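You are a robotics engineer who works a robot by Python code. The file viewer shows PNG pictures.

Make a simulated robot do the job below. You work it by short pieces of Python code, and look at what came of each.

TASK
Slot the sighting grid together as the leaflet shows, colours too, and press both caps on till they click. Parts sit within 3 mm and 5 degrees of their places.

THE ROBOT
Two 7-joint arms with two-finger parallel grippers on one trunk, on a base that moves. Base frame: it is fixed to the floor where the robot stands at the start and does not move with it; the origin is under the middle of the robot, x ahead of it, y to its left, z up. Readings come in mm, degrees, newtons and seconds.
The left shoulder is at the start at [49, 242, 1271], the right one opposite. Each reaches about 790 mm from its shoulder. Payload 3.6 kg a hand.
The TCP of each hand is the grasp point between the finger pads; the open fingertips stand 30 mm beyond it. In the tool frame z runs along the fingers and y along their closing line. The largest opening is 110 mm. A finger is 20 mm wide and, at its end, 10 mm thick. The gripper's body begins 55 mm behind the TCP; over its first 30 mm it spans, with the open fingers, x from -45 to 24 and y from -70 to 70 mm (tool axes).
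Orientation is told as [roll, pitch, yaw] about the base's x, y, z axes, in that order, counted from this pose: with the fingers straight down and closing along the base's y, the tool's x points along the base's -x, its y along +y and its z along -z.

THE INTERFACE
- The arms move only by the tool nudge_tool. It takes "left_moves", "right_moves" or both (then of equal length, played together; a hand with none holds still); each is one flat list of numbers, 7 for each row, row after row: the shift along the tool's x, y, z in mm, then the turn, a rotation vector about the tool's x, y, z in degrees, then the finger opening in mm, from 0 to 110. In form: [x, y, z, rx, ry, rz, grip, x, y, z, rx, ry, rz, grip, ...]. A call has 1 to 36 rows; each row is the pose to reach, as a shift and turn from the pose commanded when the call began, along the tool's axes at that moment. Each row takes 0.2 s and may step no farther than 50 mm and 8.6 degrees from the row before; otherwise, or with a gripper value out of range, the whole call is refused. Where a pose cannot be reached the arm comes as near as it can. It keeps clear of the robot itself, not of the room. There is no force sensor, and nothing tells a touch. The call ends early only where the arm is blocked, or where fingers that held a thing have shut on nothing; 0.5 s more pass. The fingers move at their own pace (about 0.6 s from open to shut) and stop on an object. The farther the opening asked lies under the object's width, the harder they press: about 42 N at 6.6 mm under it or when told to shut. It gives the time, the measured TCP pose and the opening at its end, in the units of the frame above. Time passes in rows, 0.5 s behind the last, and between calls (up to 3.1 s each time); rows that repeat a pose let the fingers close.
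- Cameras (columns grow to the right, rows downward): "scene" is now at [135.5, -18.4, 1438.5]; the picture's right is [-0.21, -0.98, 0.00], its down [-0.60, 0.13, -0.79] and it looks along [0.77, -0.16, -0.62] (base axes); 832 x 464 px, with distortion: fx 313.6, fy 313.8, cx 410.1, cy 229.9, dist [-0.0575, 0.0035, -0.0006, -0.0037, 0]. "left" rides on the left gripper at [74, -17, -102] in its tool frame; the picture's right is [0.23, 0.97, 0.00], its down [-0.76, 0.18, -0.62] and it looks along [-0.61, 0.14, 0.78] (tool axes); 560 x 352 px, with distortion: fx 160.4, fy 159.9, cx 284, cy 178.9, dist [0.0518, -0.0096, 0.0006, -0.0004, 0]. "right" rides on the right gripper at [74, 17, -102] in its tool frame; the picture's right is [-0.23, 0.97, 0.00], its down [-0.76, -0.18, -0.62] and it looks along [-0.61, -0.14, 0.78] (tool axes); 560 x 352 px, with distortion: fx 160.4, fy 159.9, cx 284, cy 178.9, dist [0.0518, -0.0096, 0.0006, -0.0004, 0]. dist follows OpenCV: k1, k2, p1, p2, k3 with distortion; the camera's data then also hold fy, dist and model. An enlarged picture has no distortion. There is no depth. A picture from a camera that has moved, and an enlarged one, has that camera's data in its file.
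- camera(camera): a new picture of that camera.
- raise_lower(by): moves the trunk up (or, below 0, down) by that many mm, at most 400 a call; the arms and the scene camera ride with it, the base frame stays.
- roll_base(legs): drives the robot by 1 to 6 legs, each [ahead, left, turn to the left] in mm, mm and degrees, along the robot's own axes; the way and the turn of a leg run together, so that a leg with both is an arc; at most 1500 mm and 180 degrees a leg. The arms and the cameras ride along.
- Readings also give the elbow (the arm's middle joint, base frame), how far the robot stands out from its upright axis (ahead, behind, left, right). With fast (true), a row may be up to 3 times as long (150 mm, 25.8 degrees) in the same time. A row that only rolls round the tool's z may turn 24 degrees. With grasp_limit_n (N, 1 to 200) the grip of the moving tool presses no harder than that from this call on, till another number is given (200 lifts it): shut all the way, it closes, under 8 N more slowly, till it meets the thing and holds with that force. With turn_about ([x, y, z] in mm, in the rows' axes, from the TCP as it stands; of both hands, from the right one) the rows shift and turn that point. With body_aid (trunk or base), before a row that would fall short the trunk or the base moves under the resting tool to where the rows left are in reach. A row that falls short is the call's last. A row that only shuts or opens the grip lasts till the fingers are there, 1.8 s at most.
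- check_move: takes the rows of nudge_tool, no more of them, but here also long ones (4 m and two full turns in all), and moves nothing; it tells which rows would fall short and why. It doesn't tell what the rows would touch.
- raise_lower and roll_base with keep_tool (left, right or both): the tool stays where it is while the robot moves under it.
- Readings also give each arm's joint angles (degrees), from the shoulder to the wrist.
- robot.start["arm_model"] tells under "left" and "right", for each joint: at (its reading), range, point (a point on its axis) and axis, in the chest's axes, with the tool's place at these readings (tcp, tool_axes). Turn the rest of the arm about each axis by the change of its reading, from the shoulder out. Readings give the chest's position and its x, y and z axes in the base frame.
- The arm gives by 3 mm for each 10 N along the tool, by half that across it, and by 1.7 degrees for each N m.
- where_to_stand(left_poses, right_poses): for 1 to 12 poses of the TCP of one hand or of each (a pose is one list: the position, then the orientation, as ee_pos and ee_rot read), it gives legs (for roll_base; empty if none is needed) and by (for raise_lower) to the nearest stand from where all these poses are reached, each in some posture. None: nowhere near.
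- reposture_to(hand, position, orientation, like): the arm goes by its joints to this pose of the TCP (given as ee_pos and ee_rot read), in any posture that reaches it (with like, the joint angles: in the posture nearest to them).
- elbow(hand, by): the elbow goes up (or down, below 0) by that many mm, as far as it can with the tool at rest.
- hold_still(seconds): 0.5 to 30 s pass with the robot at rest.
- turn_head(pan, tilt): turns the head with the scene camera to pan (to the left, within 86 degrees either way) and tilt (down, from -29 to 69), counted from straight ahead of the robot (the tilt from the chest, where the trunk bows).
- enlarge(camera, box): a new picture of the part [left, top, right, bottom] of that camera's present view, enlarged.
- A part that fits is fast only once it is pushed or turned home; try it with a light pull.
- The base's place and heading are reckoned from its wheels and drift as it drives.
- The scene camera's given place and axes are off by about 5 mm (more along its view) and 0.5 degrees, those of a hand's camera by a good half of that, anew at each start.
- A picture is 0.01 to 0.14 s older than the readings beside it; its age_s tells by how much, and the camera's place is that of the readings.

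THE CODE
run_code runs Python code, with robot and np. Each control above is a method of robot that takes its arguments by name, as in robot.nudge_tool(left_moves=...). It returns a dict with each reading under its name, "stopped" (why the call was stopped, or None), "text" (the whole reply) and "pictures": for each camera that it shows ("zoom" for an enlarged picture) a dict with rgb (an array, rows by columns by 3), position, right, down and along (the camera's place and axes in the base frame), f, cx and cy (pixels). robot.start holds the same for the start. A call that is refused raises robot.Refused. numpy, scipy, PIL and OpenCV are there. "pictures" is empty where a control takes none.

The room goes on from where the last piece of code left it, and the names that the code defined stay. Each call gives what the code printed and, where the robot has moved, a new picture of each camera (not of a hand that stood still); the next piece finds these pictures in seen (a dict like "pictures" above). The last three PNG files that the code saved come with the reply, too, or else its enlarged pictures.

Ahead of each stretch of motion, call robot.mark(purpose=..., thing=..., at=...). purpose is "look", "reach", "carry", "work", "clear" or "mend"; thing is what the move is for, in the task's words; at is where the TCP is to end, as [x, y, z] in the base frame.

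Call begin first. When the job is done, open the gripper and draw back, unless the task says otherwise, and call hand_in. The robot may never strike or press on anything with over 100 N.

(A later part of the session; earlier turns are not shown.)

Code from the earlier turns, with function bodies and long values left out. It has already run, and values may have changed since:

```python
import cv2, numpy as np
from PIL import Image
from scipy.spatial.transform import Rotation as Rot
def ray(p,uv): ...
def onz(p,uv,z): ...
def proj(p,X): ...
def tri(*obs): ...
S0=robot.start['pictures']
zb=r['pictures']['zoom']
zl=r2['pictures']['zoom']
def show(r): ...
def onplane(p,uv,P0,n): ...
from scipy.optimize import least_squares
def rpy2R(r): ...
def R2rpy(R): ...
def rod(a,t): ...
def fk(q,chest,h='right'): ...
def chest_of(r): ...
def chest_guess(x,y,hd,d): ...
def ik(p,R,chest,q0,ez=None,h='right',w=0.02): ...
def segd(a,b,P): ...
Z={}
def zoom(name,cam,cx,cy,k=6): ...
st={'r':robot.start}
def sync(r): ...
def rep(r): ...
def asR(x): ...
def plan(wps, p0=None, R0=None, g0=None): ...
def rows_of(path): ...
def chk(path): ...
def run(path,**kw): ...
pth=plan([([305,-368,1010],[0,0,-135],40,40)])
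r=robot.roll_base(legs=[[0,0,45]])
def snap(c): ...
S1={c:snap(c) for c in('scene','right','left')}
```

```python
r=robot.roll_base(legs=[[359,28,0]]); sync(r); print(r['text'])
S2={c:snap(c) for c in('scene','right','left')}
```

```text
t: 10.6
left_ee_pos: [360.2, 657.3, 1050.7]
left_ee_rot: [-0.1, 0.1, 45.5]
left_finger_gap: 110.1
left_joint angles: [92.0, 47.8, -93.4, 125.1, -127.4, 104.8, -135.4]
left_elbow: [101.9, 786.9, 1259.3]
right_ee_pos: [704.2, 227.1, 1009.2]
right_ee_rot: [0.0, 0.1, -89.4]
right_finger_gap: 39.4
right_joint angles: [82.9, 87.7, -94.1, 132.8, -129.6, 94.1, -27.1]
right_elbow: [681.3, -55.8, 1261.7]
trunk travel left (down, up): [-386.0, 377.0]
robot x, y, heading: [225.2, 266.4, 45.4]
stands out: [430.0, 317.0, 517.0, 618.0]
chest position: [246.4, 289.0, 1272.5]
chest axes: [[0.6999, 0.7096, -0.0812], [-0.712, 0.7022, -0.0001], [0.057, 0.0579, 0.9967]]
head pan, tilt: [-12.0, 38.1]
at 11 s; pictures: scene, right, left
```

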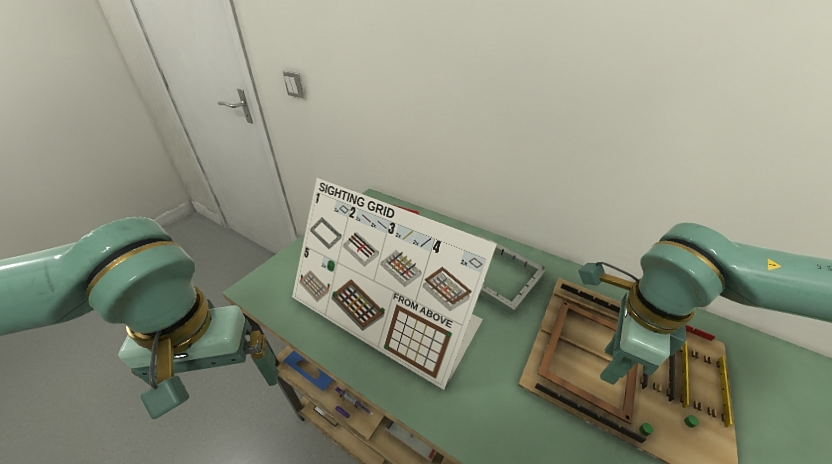

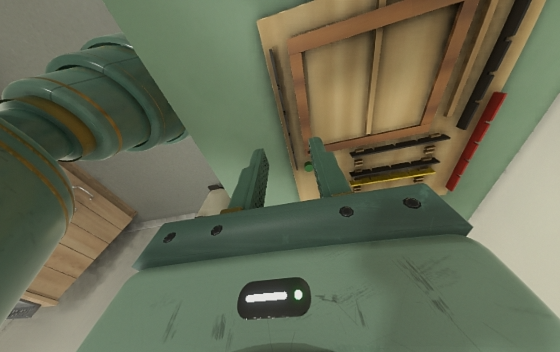

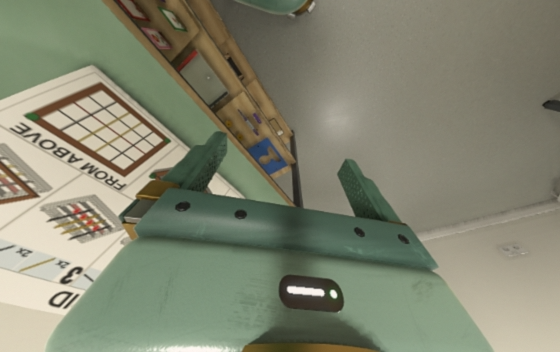

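```python
zoom('s2a','scene',560,388);zoom('s2b','scene',660,415);zoom('s2c','scene',530,285)
```

```text
at 11 s; pictures: 067_zoom.png, 068_zoom.png, 069_zoom.png
```

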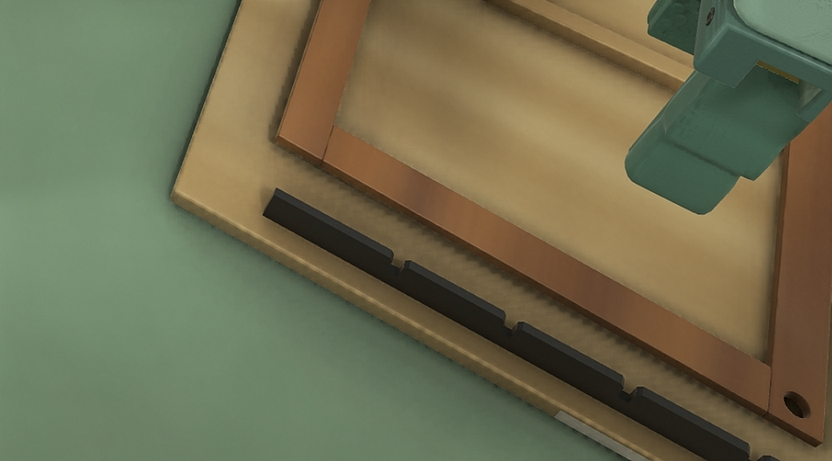

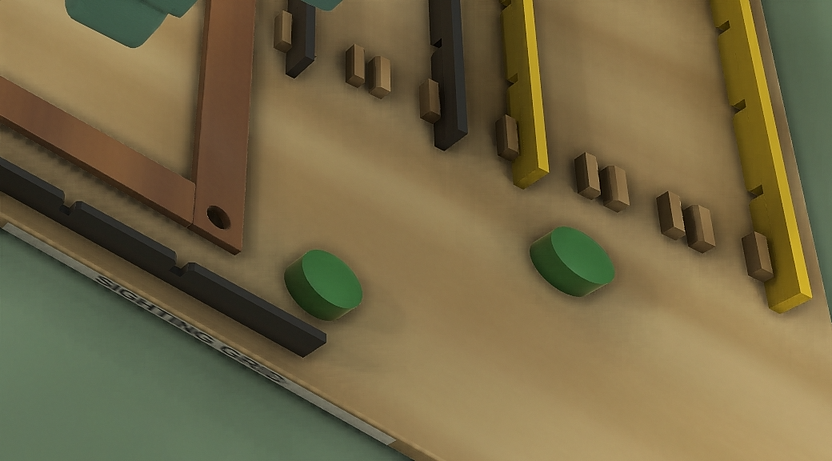

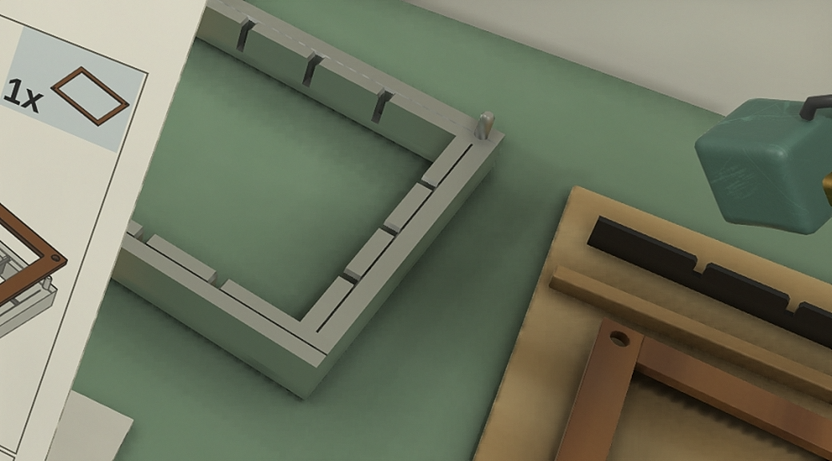

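```python
zoom('r2a','right',285,45);zoom('r2b','right',295,150);zoom('r2c','right',283,100)
```

```text
at 11 s; pictures: 070_zoom.png, 071_zoom.png, 072_zoom.png
```

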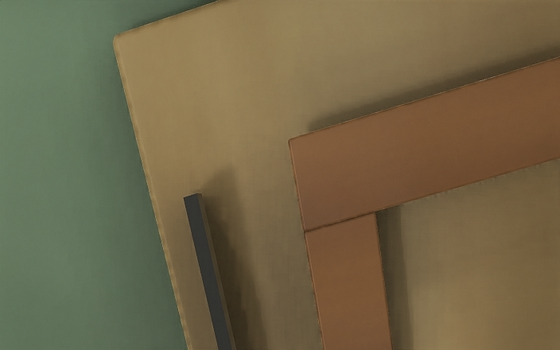

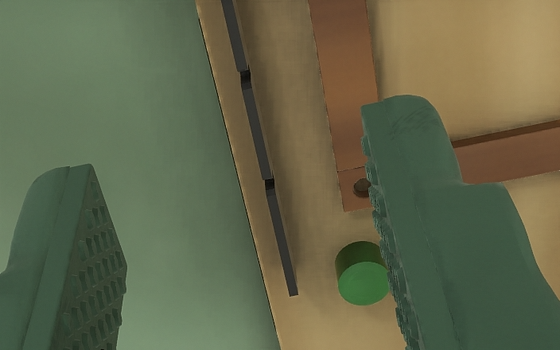

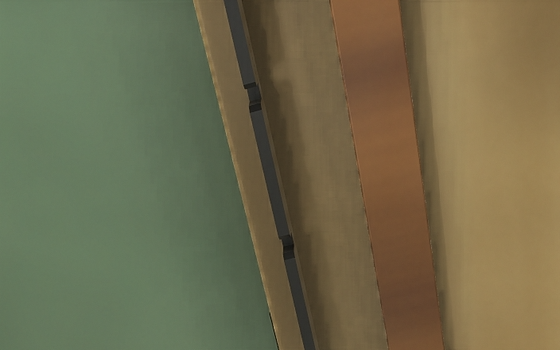

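```python
zoom('s2d','scene',420,235);zoom('r2d','right',405,155,4);zoom('r2e','right',480,95,1.8)
```

```text
at 11 s; pictures: 073_zoom.png, 074_zoom.png, 075_zoom.png
```

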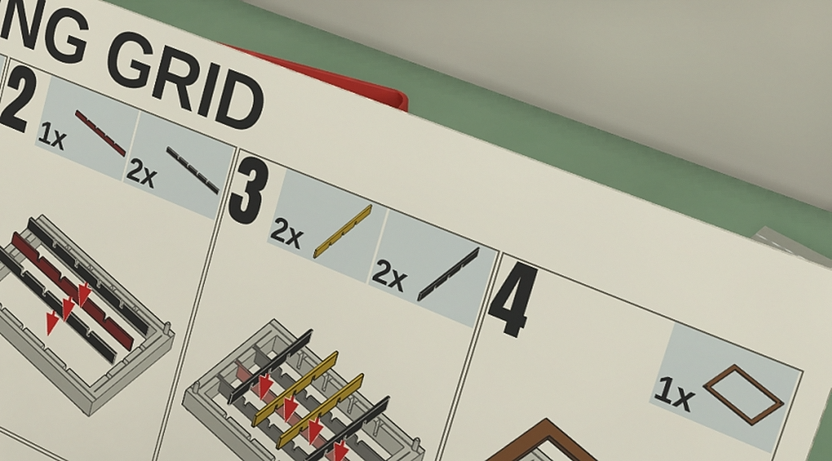

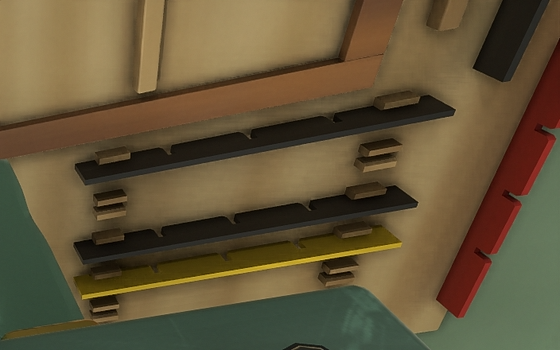

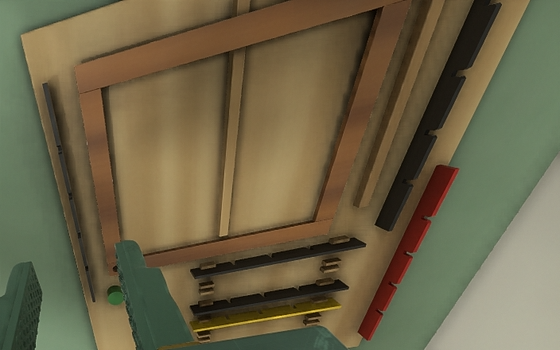

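```python
def crop(p,box,s=4,name='c.png',gam=1.0,pts=None,grid=0):
    im=p['rgb'].astype(float)
    im=(255*(im/255)**gam).clip(0,255).astype(np.uint8)
    l,t,r_,b=box
    im=cv2.resize(im[t:b,l:r_],None,fx=s,fy=s,interpolation=cv2.INTER_CUBIC)
    if pts is not None:
        for u,v in pts:
            cv2.drawMarker(im,(int(round((u-l+.5)*s-.5)),int(round((v-t+.5)*s-.5))),(255,0,255),cv2.MARKER_CROSS,9,1)
    if name: Image.fromarray(im).save(name)
    return im
p=zoom('s2e','scene',385,255)
crop(p,(150,70,660,400),2,'c.png')
C={'barL':[('s2a',(276,189)),('r2a',(192,195.5))],
'barR':[('s2b',(326,338)),('r2b',(294,295))],
'ringFL':[('s2a',(277,138)),('r2a',(289,140))],
'boardFL':[('s2a',(170,196)),('r2a',(114,38))],
'holeFR':[('s2b',(218.5,217)),('r2b',(363,187))],
'cap1':[('s2b',(331.5,279)),('r2b',(363.5,283))],
'ringFR':[('s2b',(241,249)),('r2b',(344,211))],
'rod1N':[('s2b',(309,59)),('r2d',(85,181))],
'rod2N':[('s2b',(462,137)),('r2d',(83,260))],
'rod3N':[('s2b',(543,173)),('r2d',(85,296))],
'farbL':[('s2c',(600,218)),('r2e',(500,5))]}
for k,v in C.items(): print(k,*tri(*[(Z[n],uv) for n,uv in v]))
```

```text
barL [701.74 301.5  847.2 ] [0.7596660003787041, 0.759666000378681]
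barR [704.24 105.78 841.77] [1.608126859196517, 1.6081268591964948]
ringFL [723.65 305.94 842.89] [0.72018286911896, 0.7201828691189205]
boardFL [691.25 331.23 824.8 ] [0.20089652127362387, 0.20089652127337243]
holeFR [733.01 136.7  832.83] [1.9507486781593795, 1.9507486781593966]
cap1 [728.3  103.34 838.86] [1.743805012314182, 1.743805012314137]
ringFR [725.74 128.82 832.27] [1.904724302463511, 1.90472430246343]
rod1N [812.7  112.89 840.65] [2.059484681368907, 2.0594846813690024]
rod2N [814.71  60.19 836.23] [1.3775356284299336, 1.3775356284298659]
rod3N [816.1   34.78 836.85] [0.76901415823007, 0.769014158229776]
farbL [ 666.72  319.59 1150.7 ] [17.993184456076023, 17.99318445607618]
at 11 s; pictures: c.png
```

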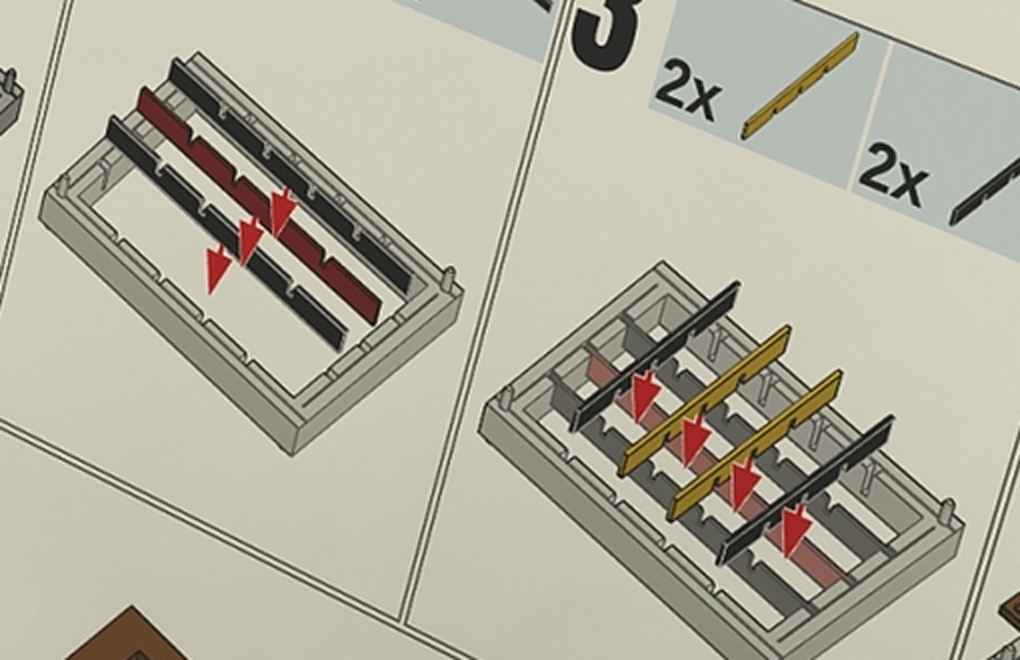

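```python
def camR(p): 
    M=np.array([p['right'],p['down'],p['along']],float).T
    U,_,Vt=np.linalg.svd(M);return U@Vt
def rel(p,r):
    R=rpy2R(r['right_ee_rot']);return R.T@(p['position']-np.array(r['right_ee_pos'])),R.T@camR(p)
np.set_printoptions(precision=4)
print(*rel(S0['right'],robot.start));print(*rel(S2['right'],st['r']))
np.set_printoptions(precision=2)
p=zoom('f39','right',285,170)
R=st['R'];P=st['p']
g=39.4/2
tp=[[x,y,z] for y in(-g,g) for x,z in[(10,30),(-10,30),(10,0),(-10,0)]]
uv=proj(p,[P+R@np.array(t) for t in tp]);print(uv,{k:v for k,v in p.items() if k!='rgb'})
crop(p,(0,0,560,350),2,'c.png',0.7,uv);
```

```text
[  74.2275   15.6705 -101.3   ] [[-0.2247 -0.7624 -0.6069]
 [ 0.9744 -0.1764 -0.1392]
 [-0.0009 -0.6226  0.7825]]
[  72.3176   15.4563 -100.4739] [[-0.2284 -0.7607 -0.6077]
 [ 0.9736 -0.1786 -0.1423]
 [-0.0003 -0.6241  0.7813]]
[[141.19  44.24]
 [179.41 151.53]
 [115.61 156.81]
 [162.86 272.68]
 [400.37 -11.69]
 [419.19 104.06]
 [426.02  95.01]
 [445.85 221.83]] {'position': array([ 718.9,  299.4, 1109.8]), 'right': array([ 0.98, -0.22, -0.  ]), 'down': array([-0.17, -0.76,  0.62]), 'along': array([-0.14, -0.61, -0.78]), 'f': 960.0, 'cx': 273.9, 'cy': 228.2, 'age_s': 0.11}
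at 11 s; pictures: c.png
```

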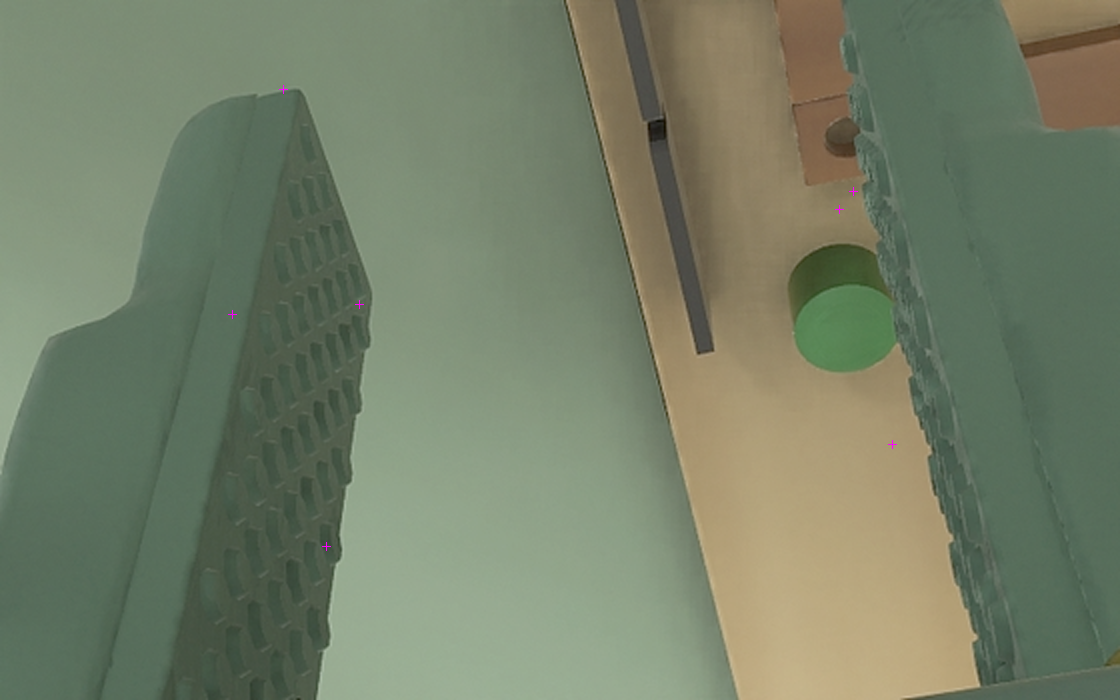

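```python
import time
V={}
def mosaic(name,cam='right',box=None,F=None):
    W,H=(832,464) if cam=='scene' else (560,352)
    if box is None: box=(0,0,560,250)
    w,h=int(W/6),int(H/6)
    nx=int(np.ceil((box[2]-box[0]-w)/(w-5)))+1;ny=int(np.ceil((box[3]-box[1]-h)/(h-4)))+1
    tiles=[]
    for t in np.linspace(box[1],box[3]-h,ny):
        for l in np.linspace(box[0],box[2]-w,nx):
            l,t=int(l),int(t)
            tiles.append(robot.enlarge(camera=cam,box=[l,t,l+w,t+h])['pictures']['zoom'])
    F=F or (1880. if cam=='scene' else 960.)
    ext=np.array([[-p['cx']/p['f'],-p['cy']/p['f'],(p['rgb'].shape[1]-p['cx'])/p['f'],(p['rgb'].shape[0]-p['cy'])/p['f']] for p in tiles])
    x0,y0=ext[:,:2].min(0);x1,y1=ext[:,2:].max(0)
    Wm,Hm=int((x1-x0)*F),int((y1-y0)*F);cx,cy=-x0*F,-y0*F
    im=np.zeros((Hm,Wm,3),np.uint8)
    for p in tiles:
        s=F/p['f'];M=np.array([[s,0,cx-s*p['cx']],[0,s,cy-s*p['cy']]])
        cv2.warpAffine(np.ascontiguousarray(p['rgb']),M,(Wm,Hm),dst=im,flags=cv2.INTER_CUBIC,borderMode=cv2.BORDER_TRANSPARENT)
    p=tiles[0];r=st['r']
    v=dict(rgb=im,f=F,cx=cx,cy=cy,position=np.array(p['position']),right=np.array(p['right']),down=np.array(p['down']),along=np.array(p['along']),cam=cam,name=name)
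    v['read']=dict(cp=np.array(p['position'],float),cR=camR(p),tp=np.array(r['right_ee_pos'],float),tR=rpy2R(r['right_ee_rot']),cmdp=st['p'].copy(),cmdR=st['R'].copy(),gap=r['right_finger_gap'],q=r['right_joint angles'])
    V[name]=v
    if cam=='right': toolprior(v); settool(v,*v['prior'])
    return v
MP0=np.array([74,17,-102.]);MR0=Rot.from_matrix(np.array([rel(S0['right'],robot.start)[1],rel(S2['right'],st['r'])[1]])).mean().as_matrix()
MT={'p':MP0.copy(),'R':MR0.copy()}
def toolprior(v):
    d=v['read'];R=Rot.from_matrix(np.array([d['tR'],d['cR']@MR0.T])).mean().as_matrix()
    v['prior']=((d['tp']+d['cp']-R@MP0)/2,R)
def setcam(v,p,R): v['position']=p;v['right'],v['down'],v['along']=R.T
def settool(v,p,R): v['tool']=(p,R);setcam(v,p+R@MT['p'],R@MT['R'])
def intool(v):
    w=dict(v);setcam(w,MT['p'],MT['R']);return w
def pj(v,X):
    X=np.asarray(X,float)-v['position'];z=X@v['along']
    return np.stack([v['f']*(X@v['right'])/z+v['cx'],v['f']*(X@v['down'])/z+v['cy']],-1)
def ortho(v,z,xr,yr,s=4,name='o.png',gam=0.75,tick=10,T=None,pts=None):
    # top-down: up=+x, left=+y
    xs=np.arange(xr[1],xr[0],-1/s);ys=np.arange(yr[1],yr[0],-1/s)
    G=np.stack([*np.meshgrid(xs,ys,indexing='ij'),np.full((len(xs),len(ys)),float(z))],-1)
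    if T is not None: G=G@T[1].T+T[0]
    uv=pj(v,G).astype(np.float32)
    im=cv2.remap(v['rgb'],uv[...,0],uv[...,1],cv2.INTER_CUBIC)
    im=(255*(im/255.)**gam).astype(np.uint8)
    if tick:
        for x in np.arange(np.ceil(xr[0]/tick)*tick,xr[1],tick):
            r_=int(round((xr[1]-x)*s));cv2.line(im,(0,r_),(8,r_),(255,255,255),1);cv2.putText(im,'%d'%x,(10,r_+4),0,0.33,(255,255,255),1)
        for y in np.arange(np.ceil(yr[0]/tick)*tick,yr[1],tick):
            c=int(round((yr[1]-y)*s));cv2.line(im,(c,0),(c,8),(255,255,255),1);cv2.putText(im,'%d'%y,(c-10,20),0,0.33,(255,255,255),1)
    if pts is not None:
        for x,y in pts: cv2.drawMarker(im,(int(round((yr[1]-y)*s)),int(round((xr[1]-x)*s))),(255,0,255),cv2.MARKER_CROSS,9,1)
    if name: Image.fromarray(im).save(name)
    return im
t0=time.time();v=mosaic('h2',box=(200,0,560,230));print(time.time()-t0,v['rgb'].shape,v['prior'])
vs=mosaic('s2','scene',(470,240,750,464));print(time.time()-t0)
ortho(v,843,(680,1060),(-30,340),2.7)
Image.fromarray(v['rgb']).resize((v['rgb'].shape[1]//2,v['rgb'].shape[0]//2)).save('m.png')
```

```text
9.439200401306152 (1333, 2065, 3) (array([ 703.39,  226.24, 1008.45]), array([[-0.01,  1.  , -0.  ],
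       [ 1.  ,  0.01,  0.  ],
       [ 0.  , -0.  , -1.  ]]))
17.450072050094604
at 11 s; pictures: o.png, m.png
```

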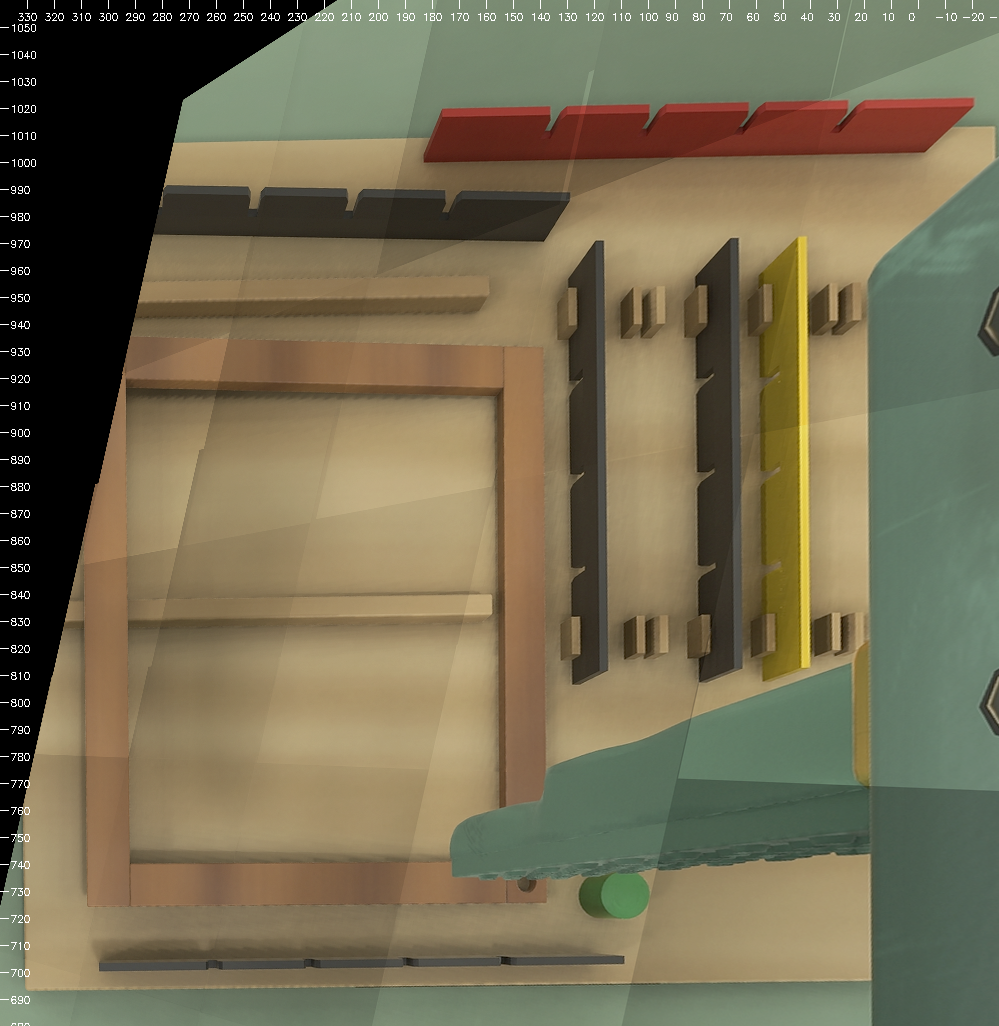

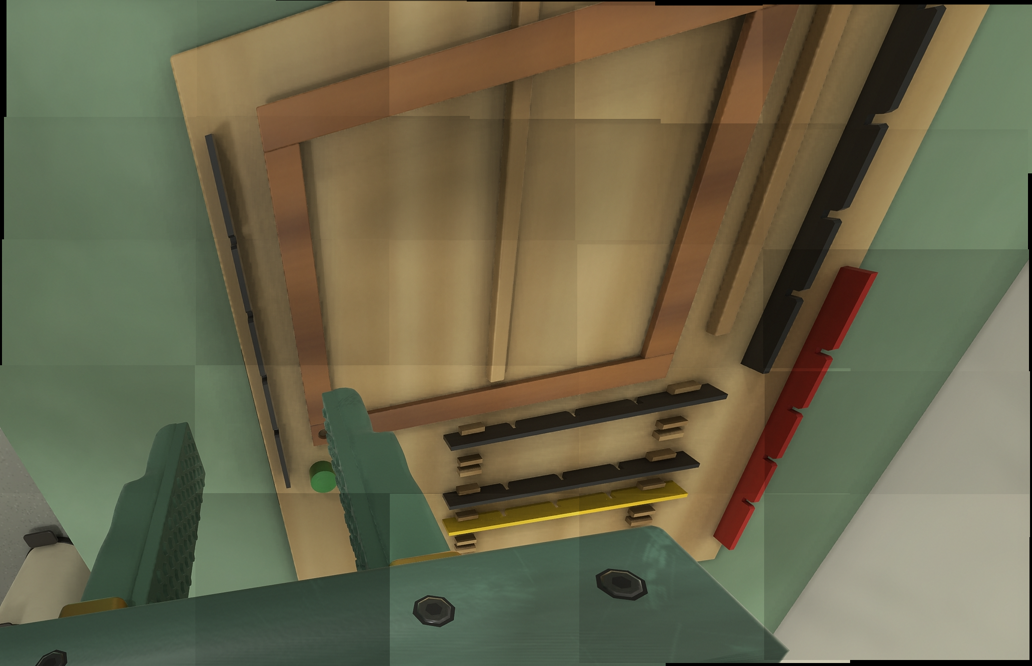

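```python
st['p']=np.array([703.6,226.5,1009.]);st['R']=rpy2R([0,0,-89.5])
pth=plan([([703.5,206,915],[0,0,-89.2],16,35),([703.5,206,893],None,None,22)])
if 'every row' in chk(pth):
    robot.mark(purpose="reach",thing="first black long slat",at=[703.5,206,863])
    r=run(pth)
    v=mosaic('h3',box=(150,0,560,230));print(v['prior'][0],R2rpy(v['prior'][1]))
    ortho(v,843,(680,1060),(-30,340),2.7)
```

```text
4 rows: every row is in reach
t 12.0 pos [702.7, 207.6, 889.7] rot [-0.1, 0.1, -89.4] gap 15.7 | cmd [703.5 206.  893. ] [  0.    0.  -89.2] | q [67.8, 82.3, -102.3, 123.1, -136.5, 71.1, -16.5] elbow [693.4, -37.2, 1232.5] stopped None
[702.77 206.88 890.32] [ -0.12   0.08 -89.42]
at 12 s; pictures: scene, right, o.png
```

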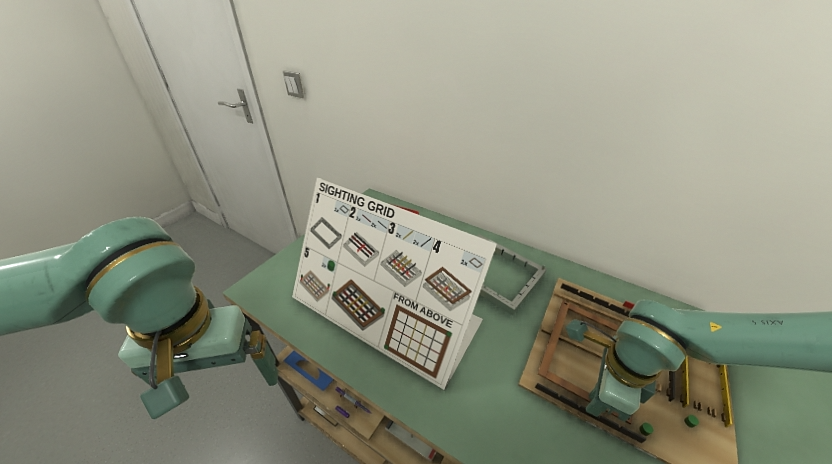

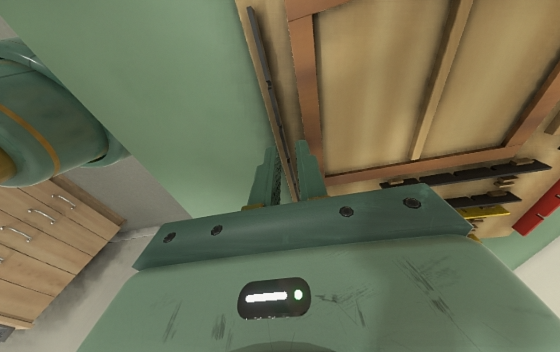

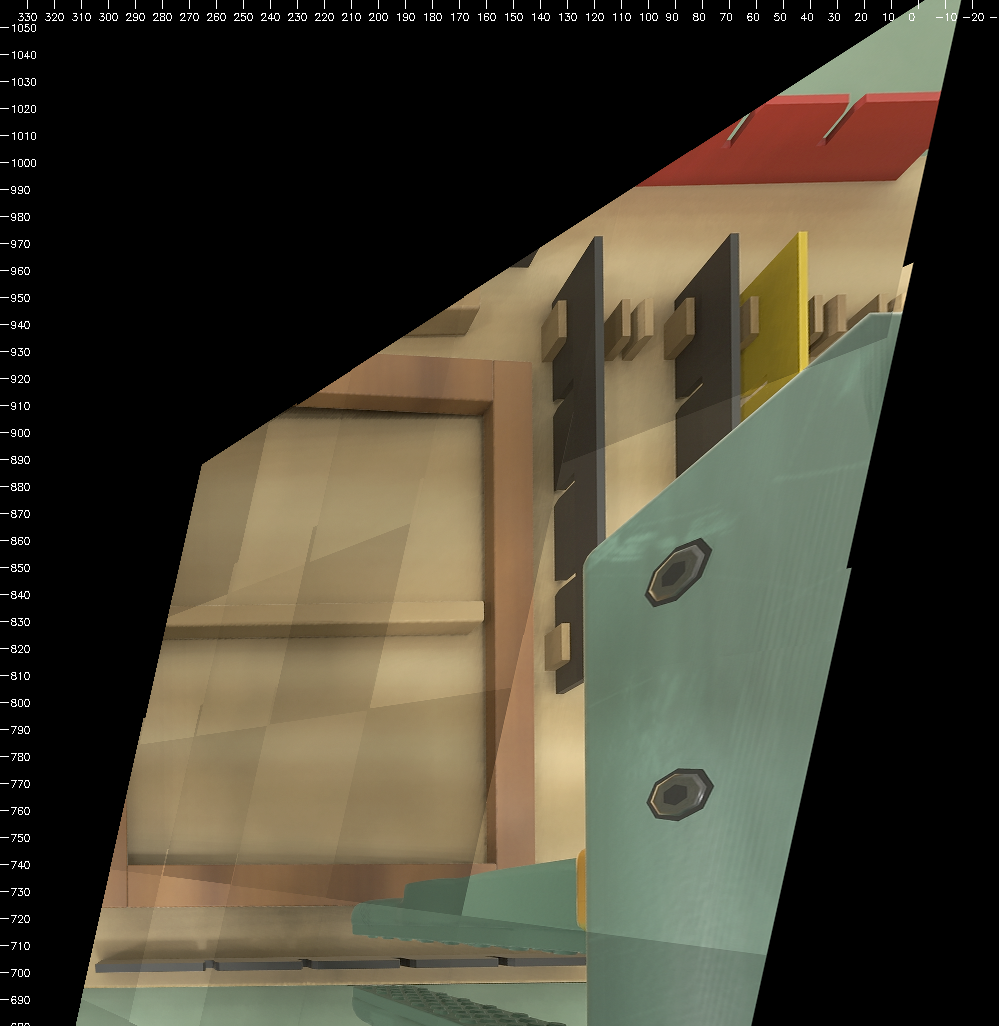

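```python
def patch(v,X,h=30,s=5,gam=0.6,uv=None,label=None):
    # magnified patch around a predicted point, with pixel ticks
    uv=(proj(v,X)[0] if uv is None else np.array(uv,float));c=np.round(uv).astype(int)
    M=np.array([[s,0,-s*(c[0]-h)],[0,s,-s*(c[1]-h)]],float)
    im=cv2.warpAffine(v['rgb'],M,(2*h*s,2*h*s),flags=cv2.INTER_CUBIC)
    im=(255*(im/255.)**gam).astype(np.uint8)
    q=(uv-c+h)*s;cv2.drawMarker(im,(int(round(q[0])),int(round(q[1]))),(255,0,255),cv2.MARKER_CROSS,7,1)
    if label: cv2.putText(im,label,(4,14),0,0.45,(255,255,255),1)
    return im,(c-h,s,2*h*s)
def sheet(items,ncol=4,name='p.png',**kw):
    ims=[];meta=[]
    for it in items:
        a,m=patch(it[0],it[1],label=it[2] if len(it)>2 else None,**kw);ims.append(a);meta.append(m)
    while len(ims)%ncol: ims.append(np.zeros_like(ims[0]))
    Image.fromarray(np.vstack([np.hstack(ims[i:i+ncol]) for i in range(0,len(ims),ncol)])).save(name)
    def back(x,y):
        n=meta[0][2];i=int(y//n)*ncol+int(x//n);o,s,_=meta[i]
        return items[i][0],o+np.array([x%n,y%n])/s
    return back
s0t=dict(S0['right']);setcam(s0t,MP0,MR0)
it=[]
for v,g in((intool(V['h2']),39.4),(intool(V['h3']),15.7)):
    for X in([10,-g/2,30],[10,g/2,30],[-10,-g/2,30]): it.append((v,X))
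bk=sheet(it,3,h=40,s=4)
bk2=sheet([(s0t,X) for X in([10,-55,30],[10,55,30])],2,'p2.png',h=12,s=14)
print(robot.camera(camera='right')['text'],robot.camera(camera='right')['pictures']['right']['position'],V['h3']['read']['cp'],seen['right']['position'])
```

```text
taken [719.3 280.2 993. ] [719.3 280.2 993. ] [719.3 280.2 993. ]
at 12 s; pictures: p.png, p2.png
```

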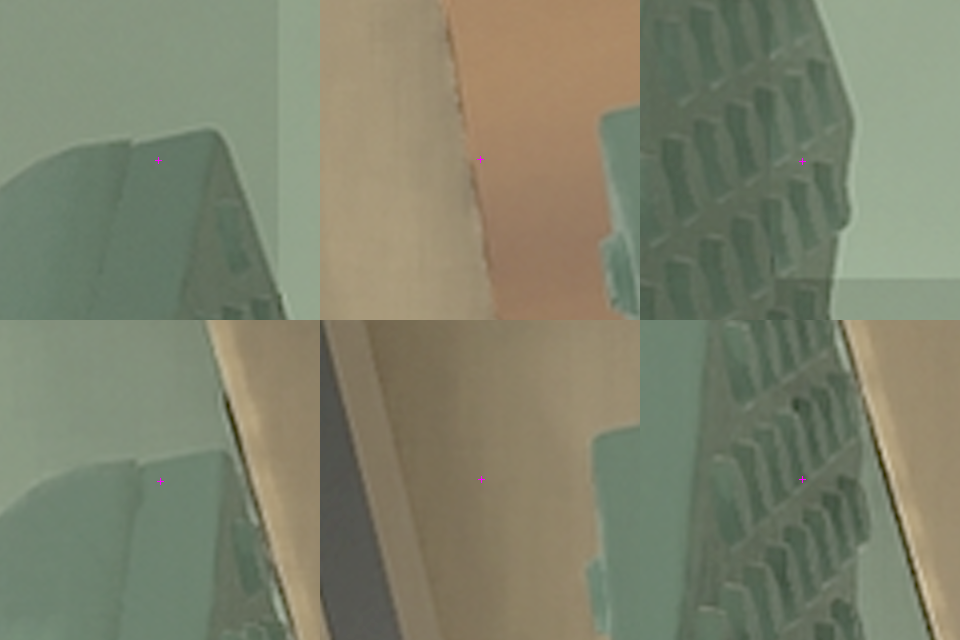

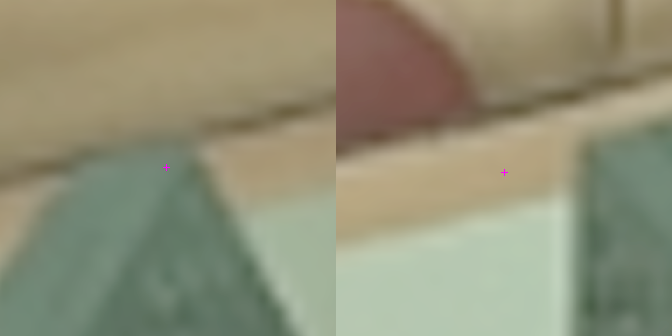

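```python
FO=[]
for (x,y),X in zip([(219,126),(598,114),(856,111),(226,447),(591,435)],[(10,-1,39.4),(10,1,39.4),(-10,-1,39.4),(10,-1,15.7),(10,1,15.7)]):
    v,uv=bk(x,y);FO.append((np.array([(uv[0]-v['cx'])/v['f'],(uv[1]-v['cy'])/v['f']]),X,1/960))
for (x,y),X in zip([(197,131),(576,136)],[(10,-1,110.),(10,1,110.)]):
    v,uv=bk2(x,y);d=MR0.T@ray(v,uv)[1];FO.append((d[:2]/d[2],X,0.4/160))
def fres(mp,mR,d):
    e=[]
    for n,(x,sg,g),sd in FO:
        c=mR.T@(np.array([x,sg*(g/2+d),30])-mp);e+=list((c[:2]/c[2]-n)/sd)
    return np.array(e)
s=least_squares(lambda x:fres(MP0+x[:3],MR0,x[3]),np.zeros(4));print(s.x,s.fun)
MT['p']=MP0+s.x[:3]
for n in('h2','h3'): settool(V[n],*V[n]['prior'])
a=ortho(V['h2'],844,(690,735),(100,315),5,None);b=ortho(V['h3'],844,(690,735),(100,315),5,None)
Image.fromarray(np.vstack([a,b])).save('o.png')
print([fk(V[n]['read']['q'],chest_of(st['r']))[0] for n in('h2','h3')],st['r']['chest position'])
```

```text
[-0.18 -3.42 -1.7   1.02] [ 0.45 -0.85 -1.05 -1.08  0.68  3.21 -1.17 -0.93  0.95 -1.43  1.33  2.47 -0.71  0.94]
[array([ 702.58,  225.87, 1008.87]), array([701.23, 206.33, 890.56])] [246.6, 288.9, 1272.4]
at 12 s; pictures: o.png
```

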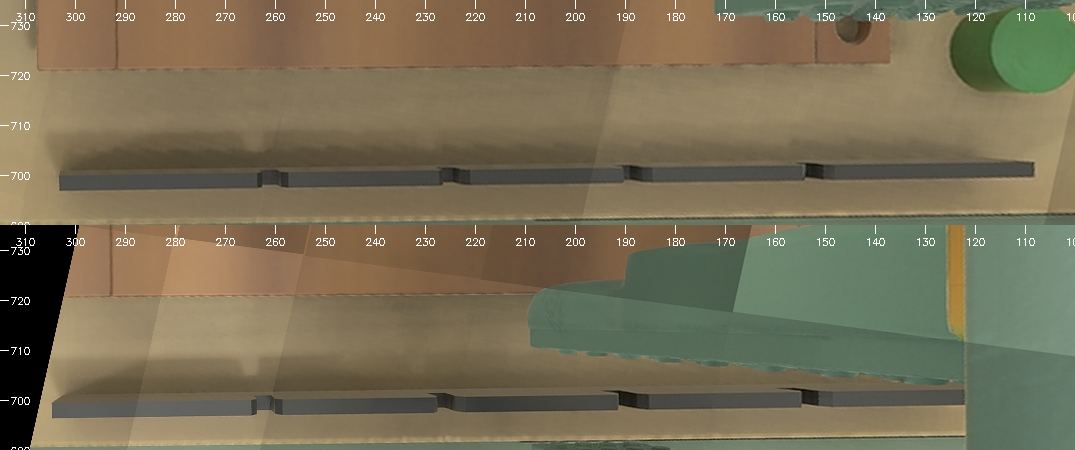

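```python
P=st['p'].copy()
pth=plan([(P+[-3.5,1,-8],[0,0,-89.0],16,20),(P+[-3.5,1,-25.5],None,None,9),(P+[-3.5,1,-25.5],None,None),(P+[-3.5,1,-25.5],None,0)])
if 'every row' in chk(pth):
    r=run(pth)
    v=mosaic('h4',box=(200,0,380,215));print(v['prior'][0],R2rpy(v['prior'][1]))
    ortho(intool(v),19,(-20,105),(-30,30),7)
```

```text
5 rows: every row is in reach
t 13.5 pos [696.7, 205.6, 866.6] rot [-0.1, 0.0, -89.1] gap 2.1 | cmd [700.  207.  867.5] [  0.   0. -89.] | q [64.8, 79.8, -103.4, 120.5, -138.2, 67.5, -13.9] elbow [696.7, -29.8, 1224.7] stopped None
[698.07 205.85 866.91] [ -0.13  -0.07 -89.02]
at 14 s; pictures: scene, right, o.png
```

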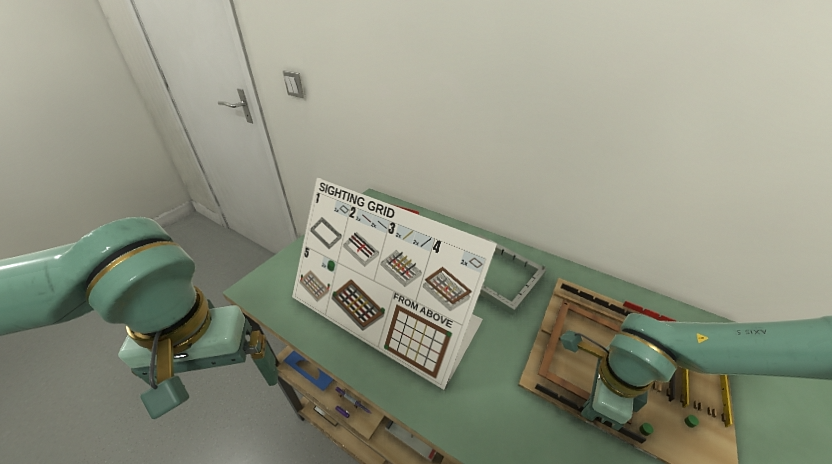

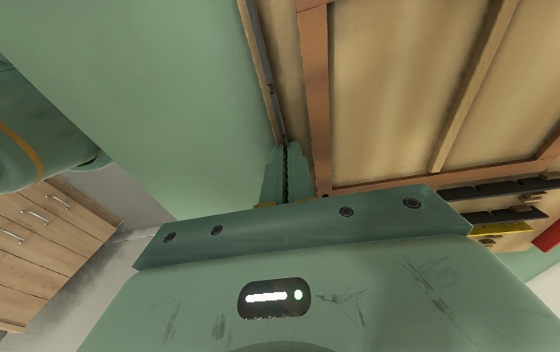

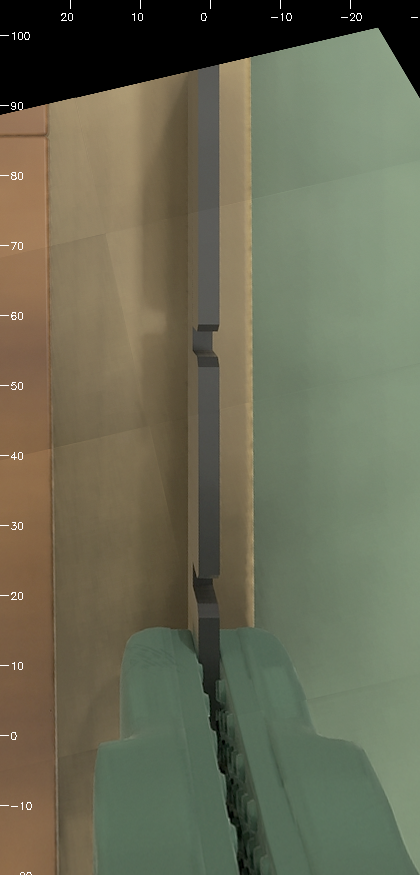

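```python
print('leaflet corner',tri((S2['scene'],(496,243.5)),(zl,(440,47)),(S1['scene'],(425.5,155))))
print('pin',tri((Z['s2c'],(489,113)),(Z['s0c'],(585,95)),(Z['s1c'],(591,172))))
print('FR',tri((Z['s2c'],(317,370)),(Z['s0c'],(464,329)),(Z['s1c'],(429,323))))
for n,uv in (('s2c',(317,370)),('s2c',(505,134)),('s1c',(429,323)),('s1c',(606,192)),('s1c',(323,70))): print(onz(Z[n],uv,846))
P=st['p'].copy()
pth=plan([(P+[0,0,40],None,0,20),(P+[20,20,80],None,None,50),([850,340,990],[0,0,-95],None,45)])
if 'every row' in chk(pth):
    robot.mark(purpose="carry",thing="first black long slat",at=[985,480,870])
    r=run(pth)
    r=robot.raise_lower(by=-270,keep_tool='right');st['r']=r;print(r['text'])
```

```text
leaflet corner (array([ 744.73,  449.86, 1099.49]), [0.9058952809882367, 1.90665961241597, 2.2613659547221654])
pin (array([1003.  ,  377.22,  873.95]), [1.0002219994003096, 2.543727042156825, 2.7985093207340417])
FR (array([835.21, 396.08, 860.68]), [1.4426891204021022, 2.7469992046304337, 2.5506153714832407])
[845.97 397.08 846.  ]
[1024.64  368.16  846.  ]
[854.39 406.94 846.  ]
[1031.26  378.3   846.  ]
[1069.66  595.3   846.  ]
7 rows: every row is in reach
t 15.4 pos [846.2, 343.1, 989.5] rot [0.1, 0.0, -94.9] gap 2.1 | cmd [850. 340. 990.] [  0.   0. -95.] | q [85.9, 60.1, -94.4, 88.1, -122.0, 93.2, -39.0] elbow [739.4, 82.1, 1242.6] stopped None
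t: 19.9
left_ee_pos: [362.6, 661.7, 770.6]
left_ee_rot: [0.0, 1.8, 45.5]
left_finger_gap: 110.1
left_joint angles: [106.6, 51.4, -94.7, 143.5, -129.7, 105.8, -121.0]
left_elbow: [148.7, 853.6, 978.0]
right_ee_pos: [848.4, 341.5, 988.9]
right_ee_rot: [0.0, 0.1, -95.0]
right_finger_gap: 2.1
right_joint angles: [140.9, 70.6, -92.2, 104.4, -132.7, 147.3, -62.2]
right_elbow: [785.9, 84.2, 1061.6]
trunk travel left (down, up): [-116.0, 647.0]
robot x, y, heading: [225.1, 266.3, 45.4]
stands out: [582.0, 317.0, 531.0, 591.0]
chest position: [317.6, 359.8, 1004.0]
chest axes: [[0.6562, 0.6653, -0.356], [-0.712, 0.7022, 0.0], [0.25, 0.2535, 0.9345]]
head pan, tilt: [-12.0, 38.1]
at 20 s; pictures: scene, right, left
```

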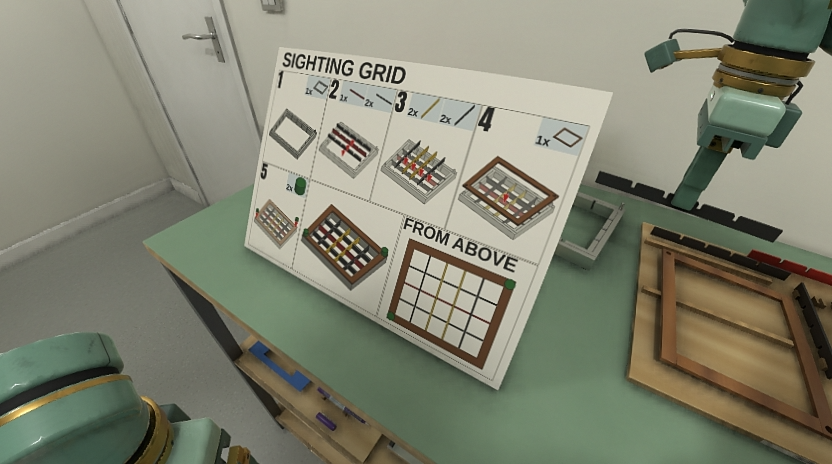

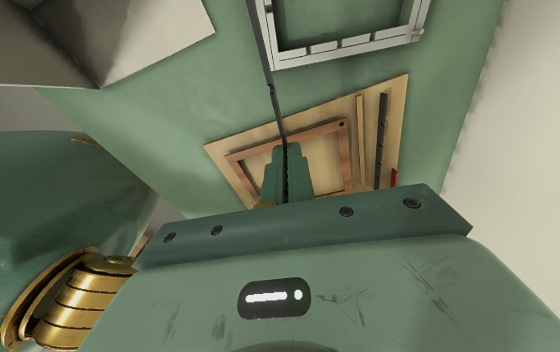

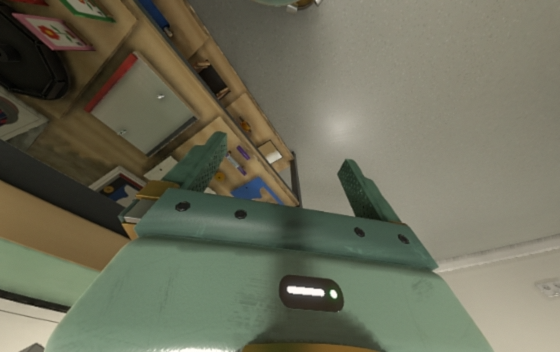

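```python
sync(st['r']);CH=chest_of(st['r'])
S5={c:snap(c) for c in('scene','right')}
v=mosaic('h5',box=(180,0,470,200));vs=mosaic('s5','scene',(540,70,832,400))
print(v['prior'][0],R2rpy(v['prior'][1]),fk(v['read']['q'],CH)[0],'shoulder',fk(v['read']['q'],CH)[2][1],vs['position'])
print('leaflet corner',tri((S2['scene'],(496,243.5)),(S5['scene'],(613,92))))
print('leaflet bottom',tri((S2['scene'],(443,389)),(S5['scene'],(496,390))))
ortho(v,858,(815,1025),(345,480),5)
bk=sheet([(vs,[835,396,858]),(vs,[1008,368,858]),(V['s2'],[835,396,858]),(V['s2'],[1008,368,858])],2,h=80,s=3)
```

```text
[848.2  341.37 989.34] [ -0.     0.1  -95.02] [847.84 341.48 990.51] shoulder [502.47 203.04 997.28] [ 424.3  442.5 1160.1]
leaflet corner (array([ 749.17,  449.69, 1094.2 ]), [1.248943664385512, 1.2489436643854013])
leaflet bottom (array([598.93, 449.84, 832.42]), [2.1364332496461604, 2.1364332496461897])
at 20 s; pictures: o.png, p.png
```

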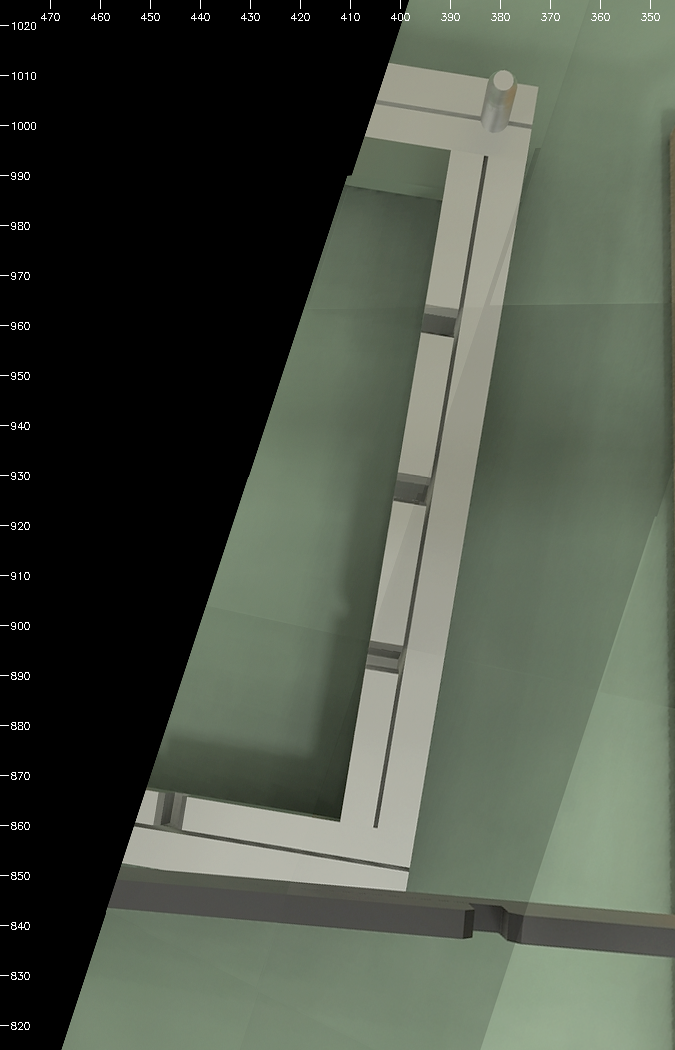

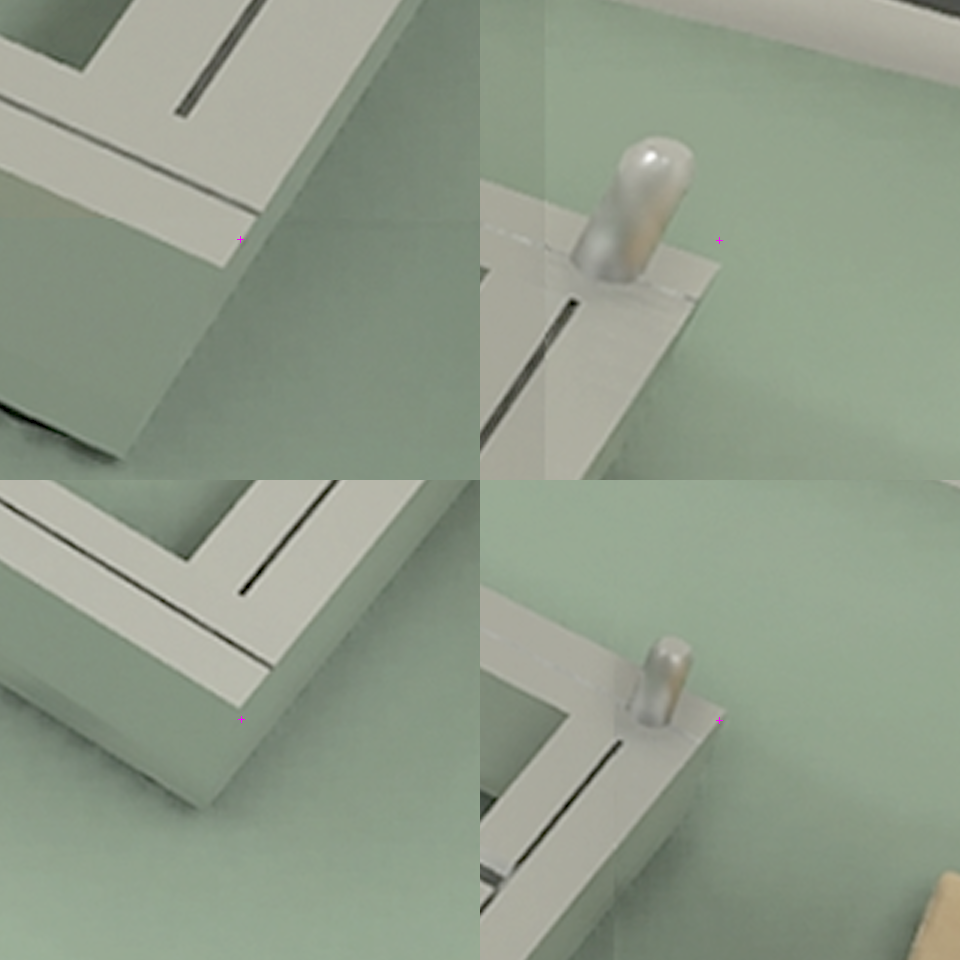

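```python
h5=V['h5']
def oxy(px,py,xr,yr,s,z): return np.array([xr[1]-py/s,yr[1]-px/s,z])
uvFR=pj(h5,oxy(406.5,891,(815,1025),(345,480),5,858));uvBR=pj(h5,oxy(538.5,87,(815,1025),(345,480),5,858))
print(tri(bk(223,268),bk(240,708),(h5,uvFR)),tri(bk(223,268),bk(240,708)))
print(tri(bk(722,265),bk(726,711),(h5,uvBR)),tri(bk(722,265),bk(726,711)))
print(tri(bk(120,459),bk(201,809)))
a,b=onz(h5,uvFR,846),onz(h5,uvBR,846);print(a,b,np.linalg.norm(a-b),np.degrees(np.arctan2(*(b-a)[1::-1])))
def Rz(d): return Rot.from_euler('z',d,degrees=True).as_matrix()
yawF=np.degrees(np.arctan2(*(b-a)[1::-1]));cF=(a+b)/2+Rz(yawF)@[0,104,0];print(cF)
ortho(h5,0,(-90,90),(-110,-35),5.5,T=(cF,Rz(yawF)))
# held slat seen from the scene camera, in the tool's x-z plane
p,R=h5['tool'];T=(p,np.array([-R[:,2],R[:,0],np.cross(-R[:,2],R[:,0])]).T)
ortho(vs,0,(-50,0),(-110,110),5,'o2.png',T=T,gam=0.6);
```

```text
(array([845.68, 396.85, 847.2 ]), [1.8979224434525122, 0.7494888168084116, 1.17589018235696]) (array([842.78, 396.32, 849.87]), [1.2127221745310972, 1.212722174531157])
(array([1010.73,  368.65,  855.03]), [2.22132493785524, 2.2318030529435084, 3.209846307414273]) (array([1016.82,  366.83,  851.69]), [1.2328695121853803, 1.2328695121854347])
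(array([842.6 , 396.78, 828.57]), [1.4206767635257886, 1.42067676352585])
[845.71 397.94 846.  ] [1014.71  370.2   846.  ] 171.26809588088537 -9.323591778137997
[947.06 486.69 846.  ]
at 20 s; pictures: o.png, o2.png
```

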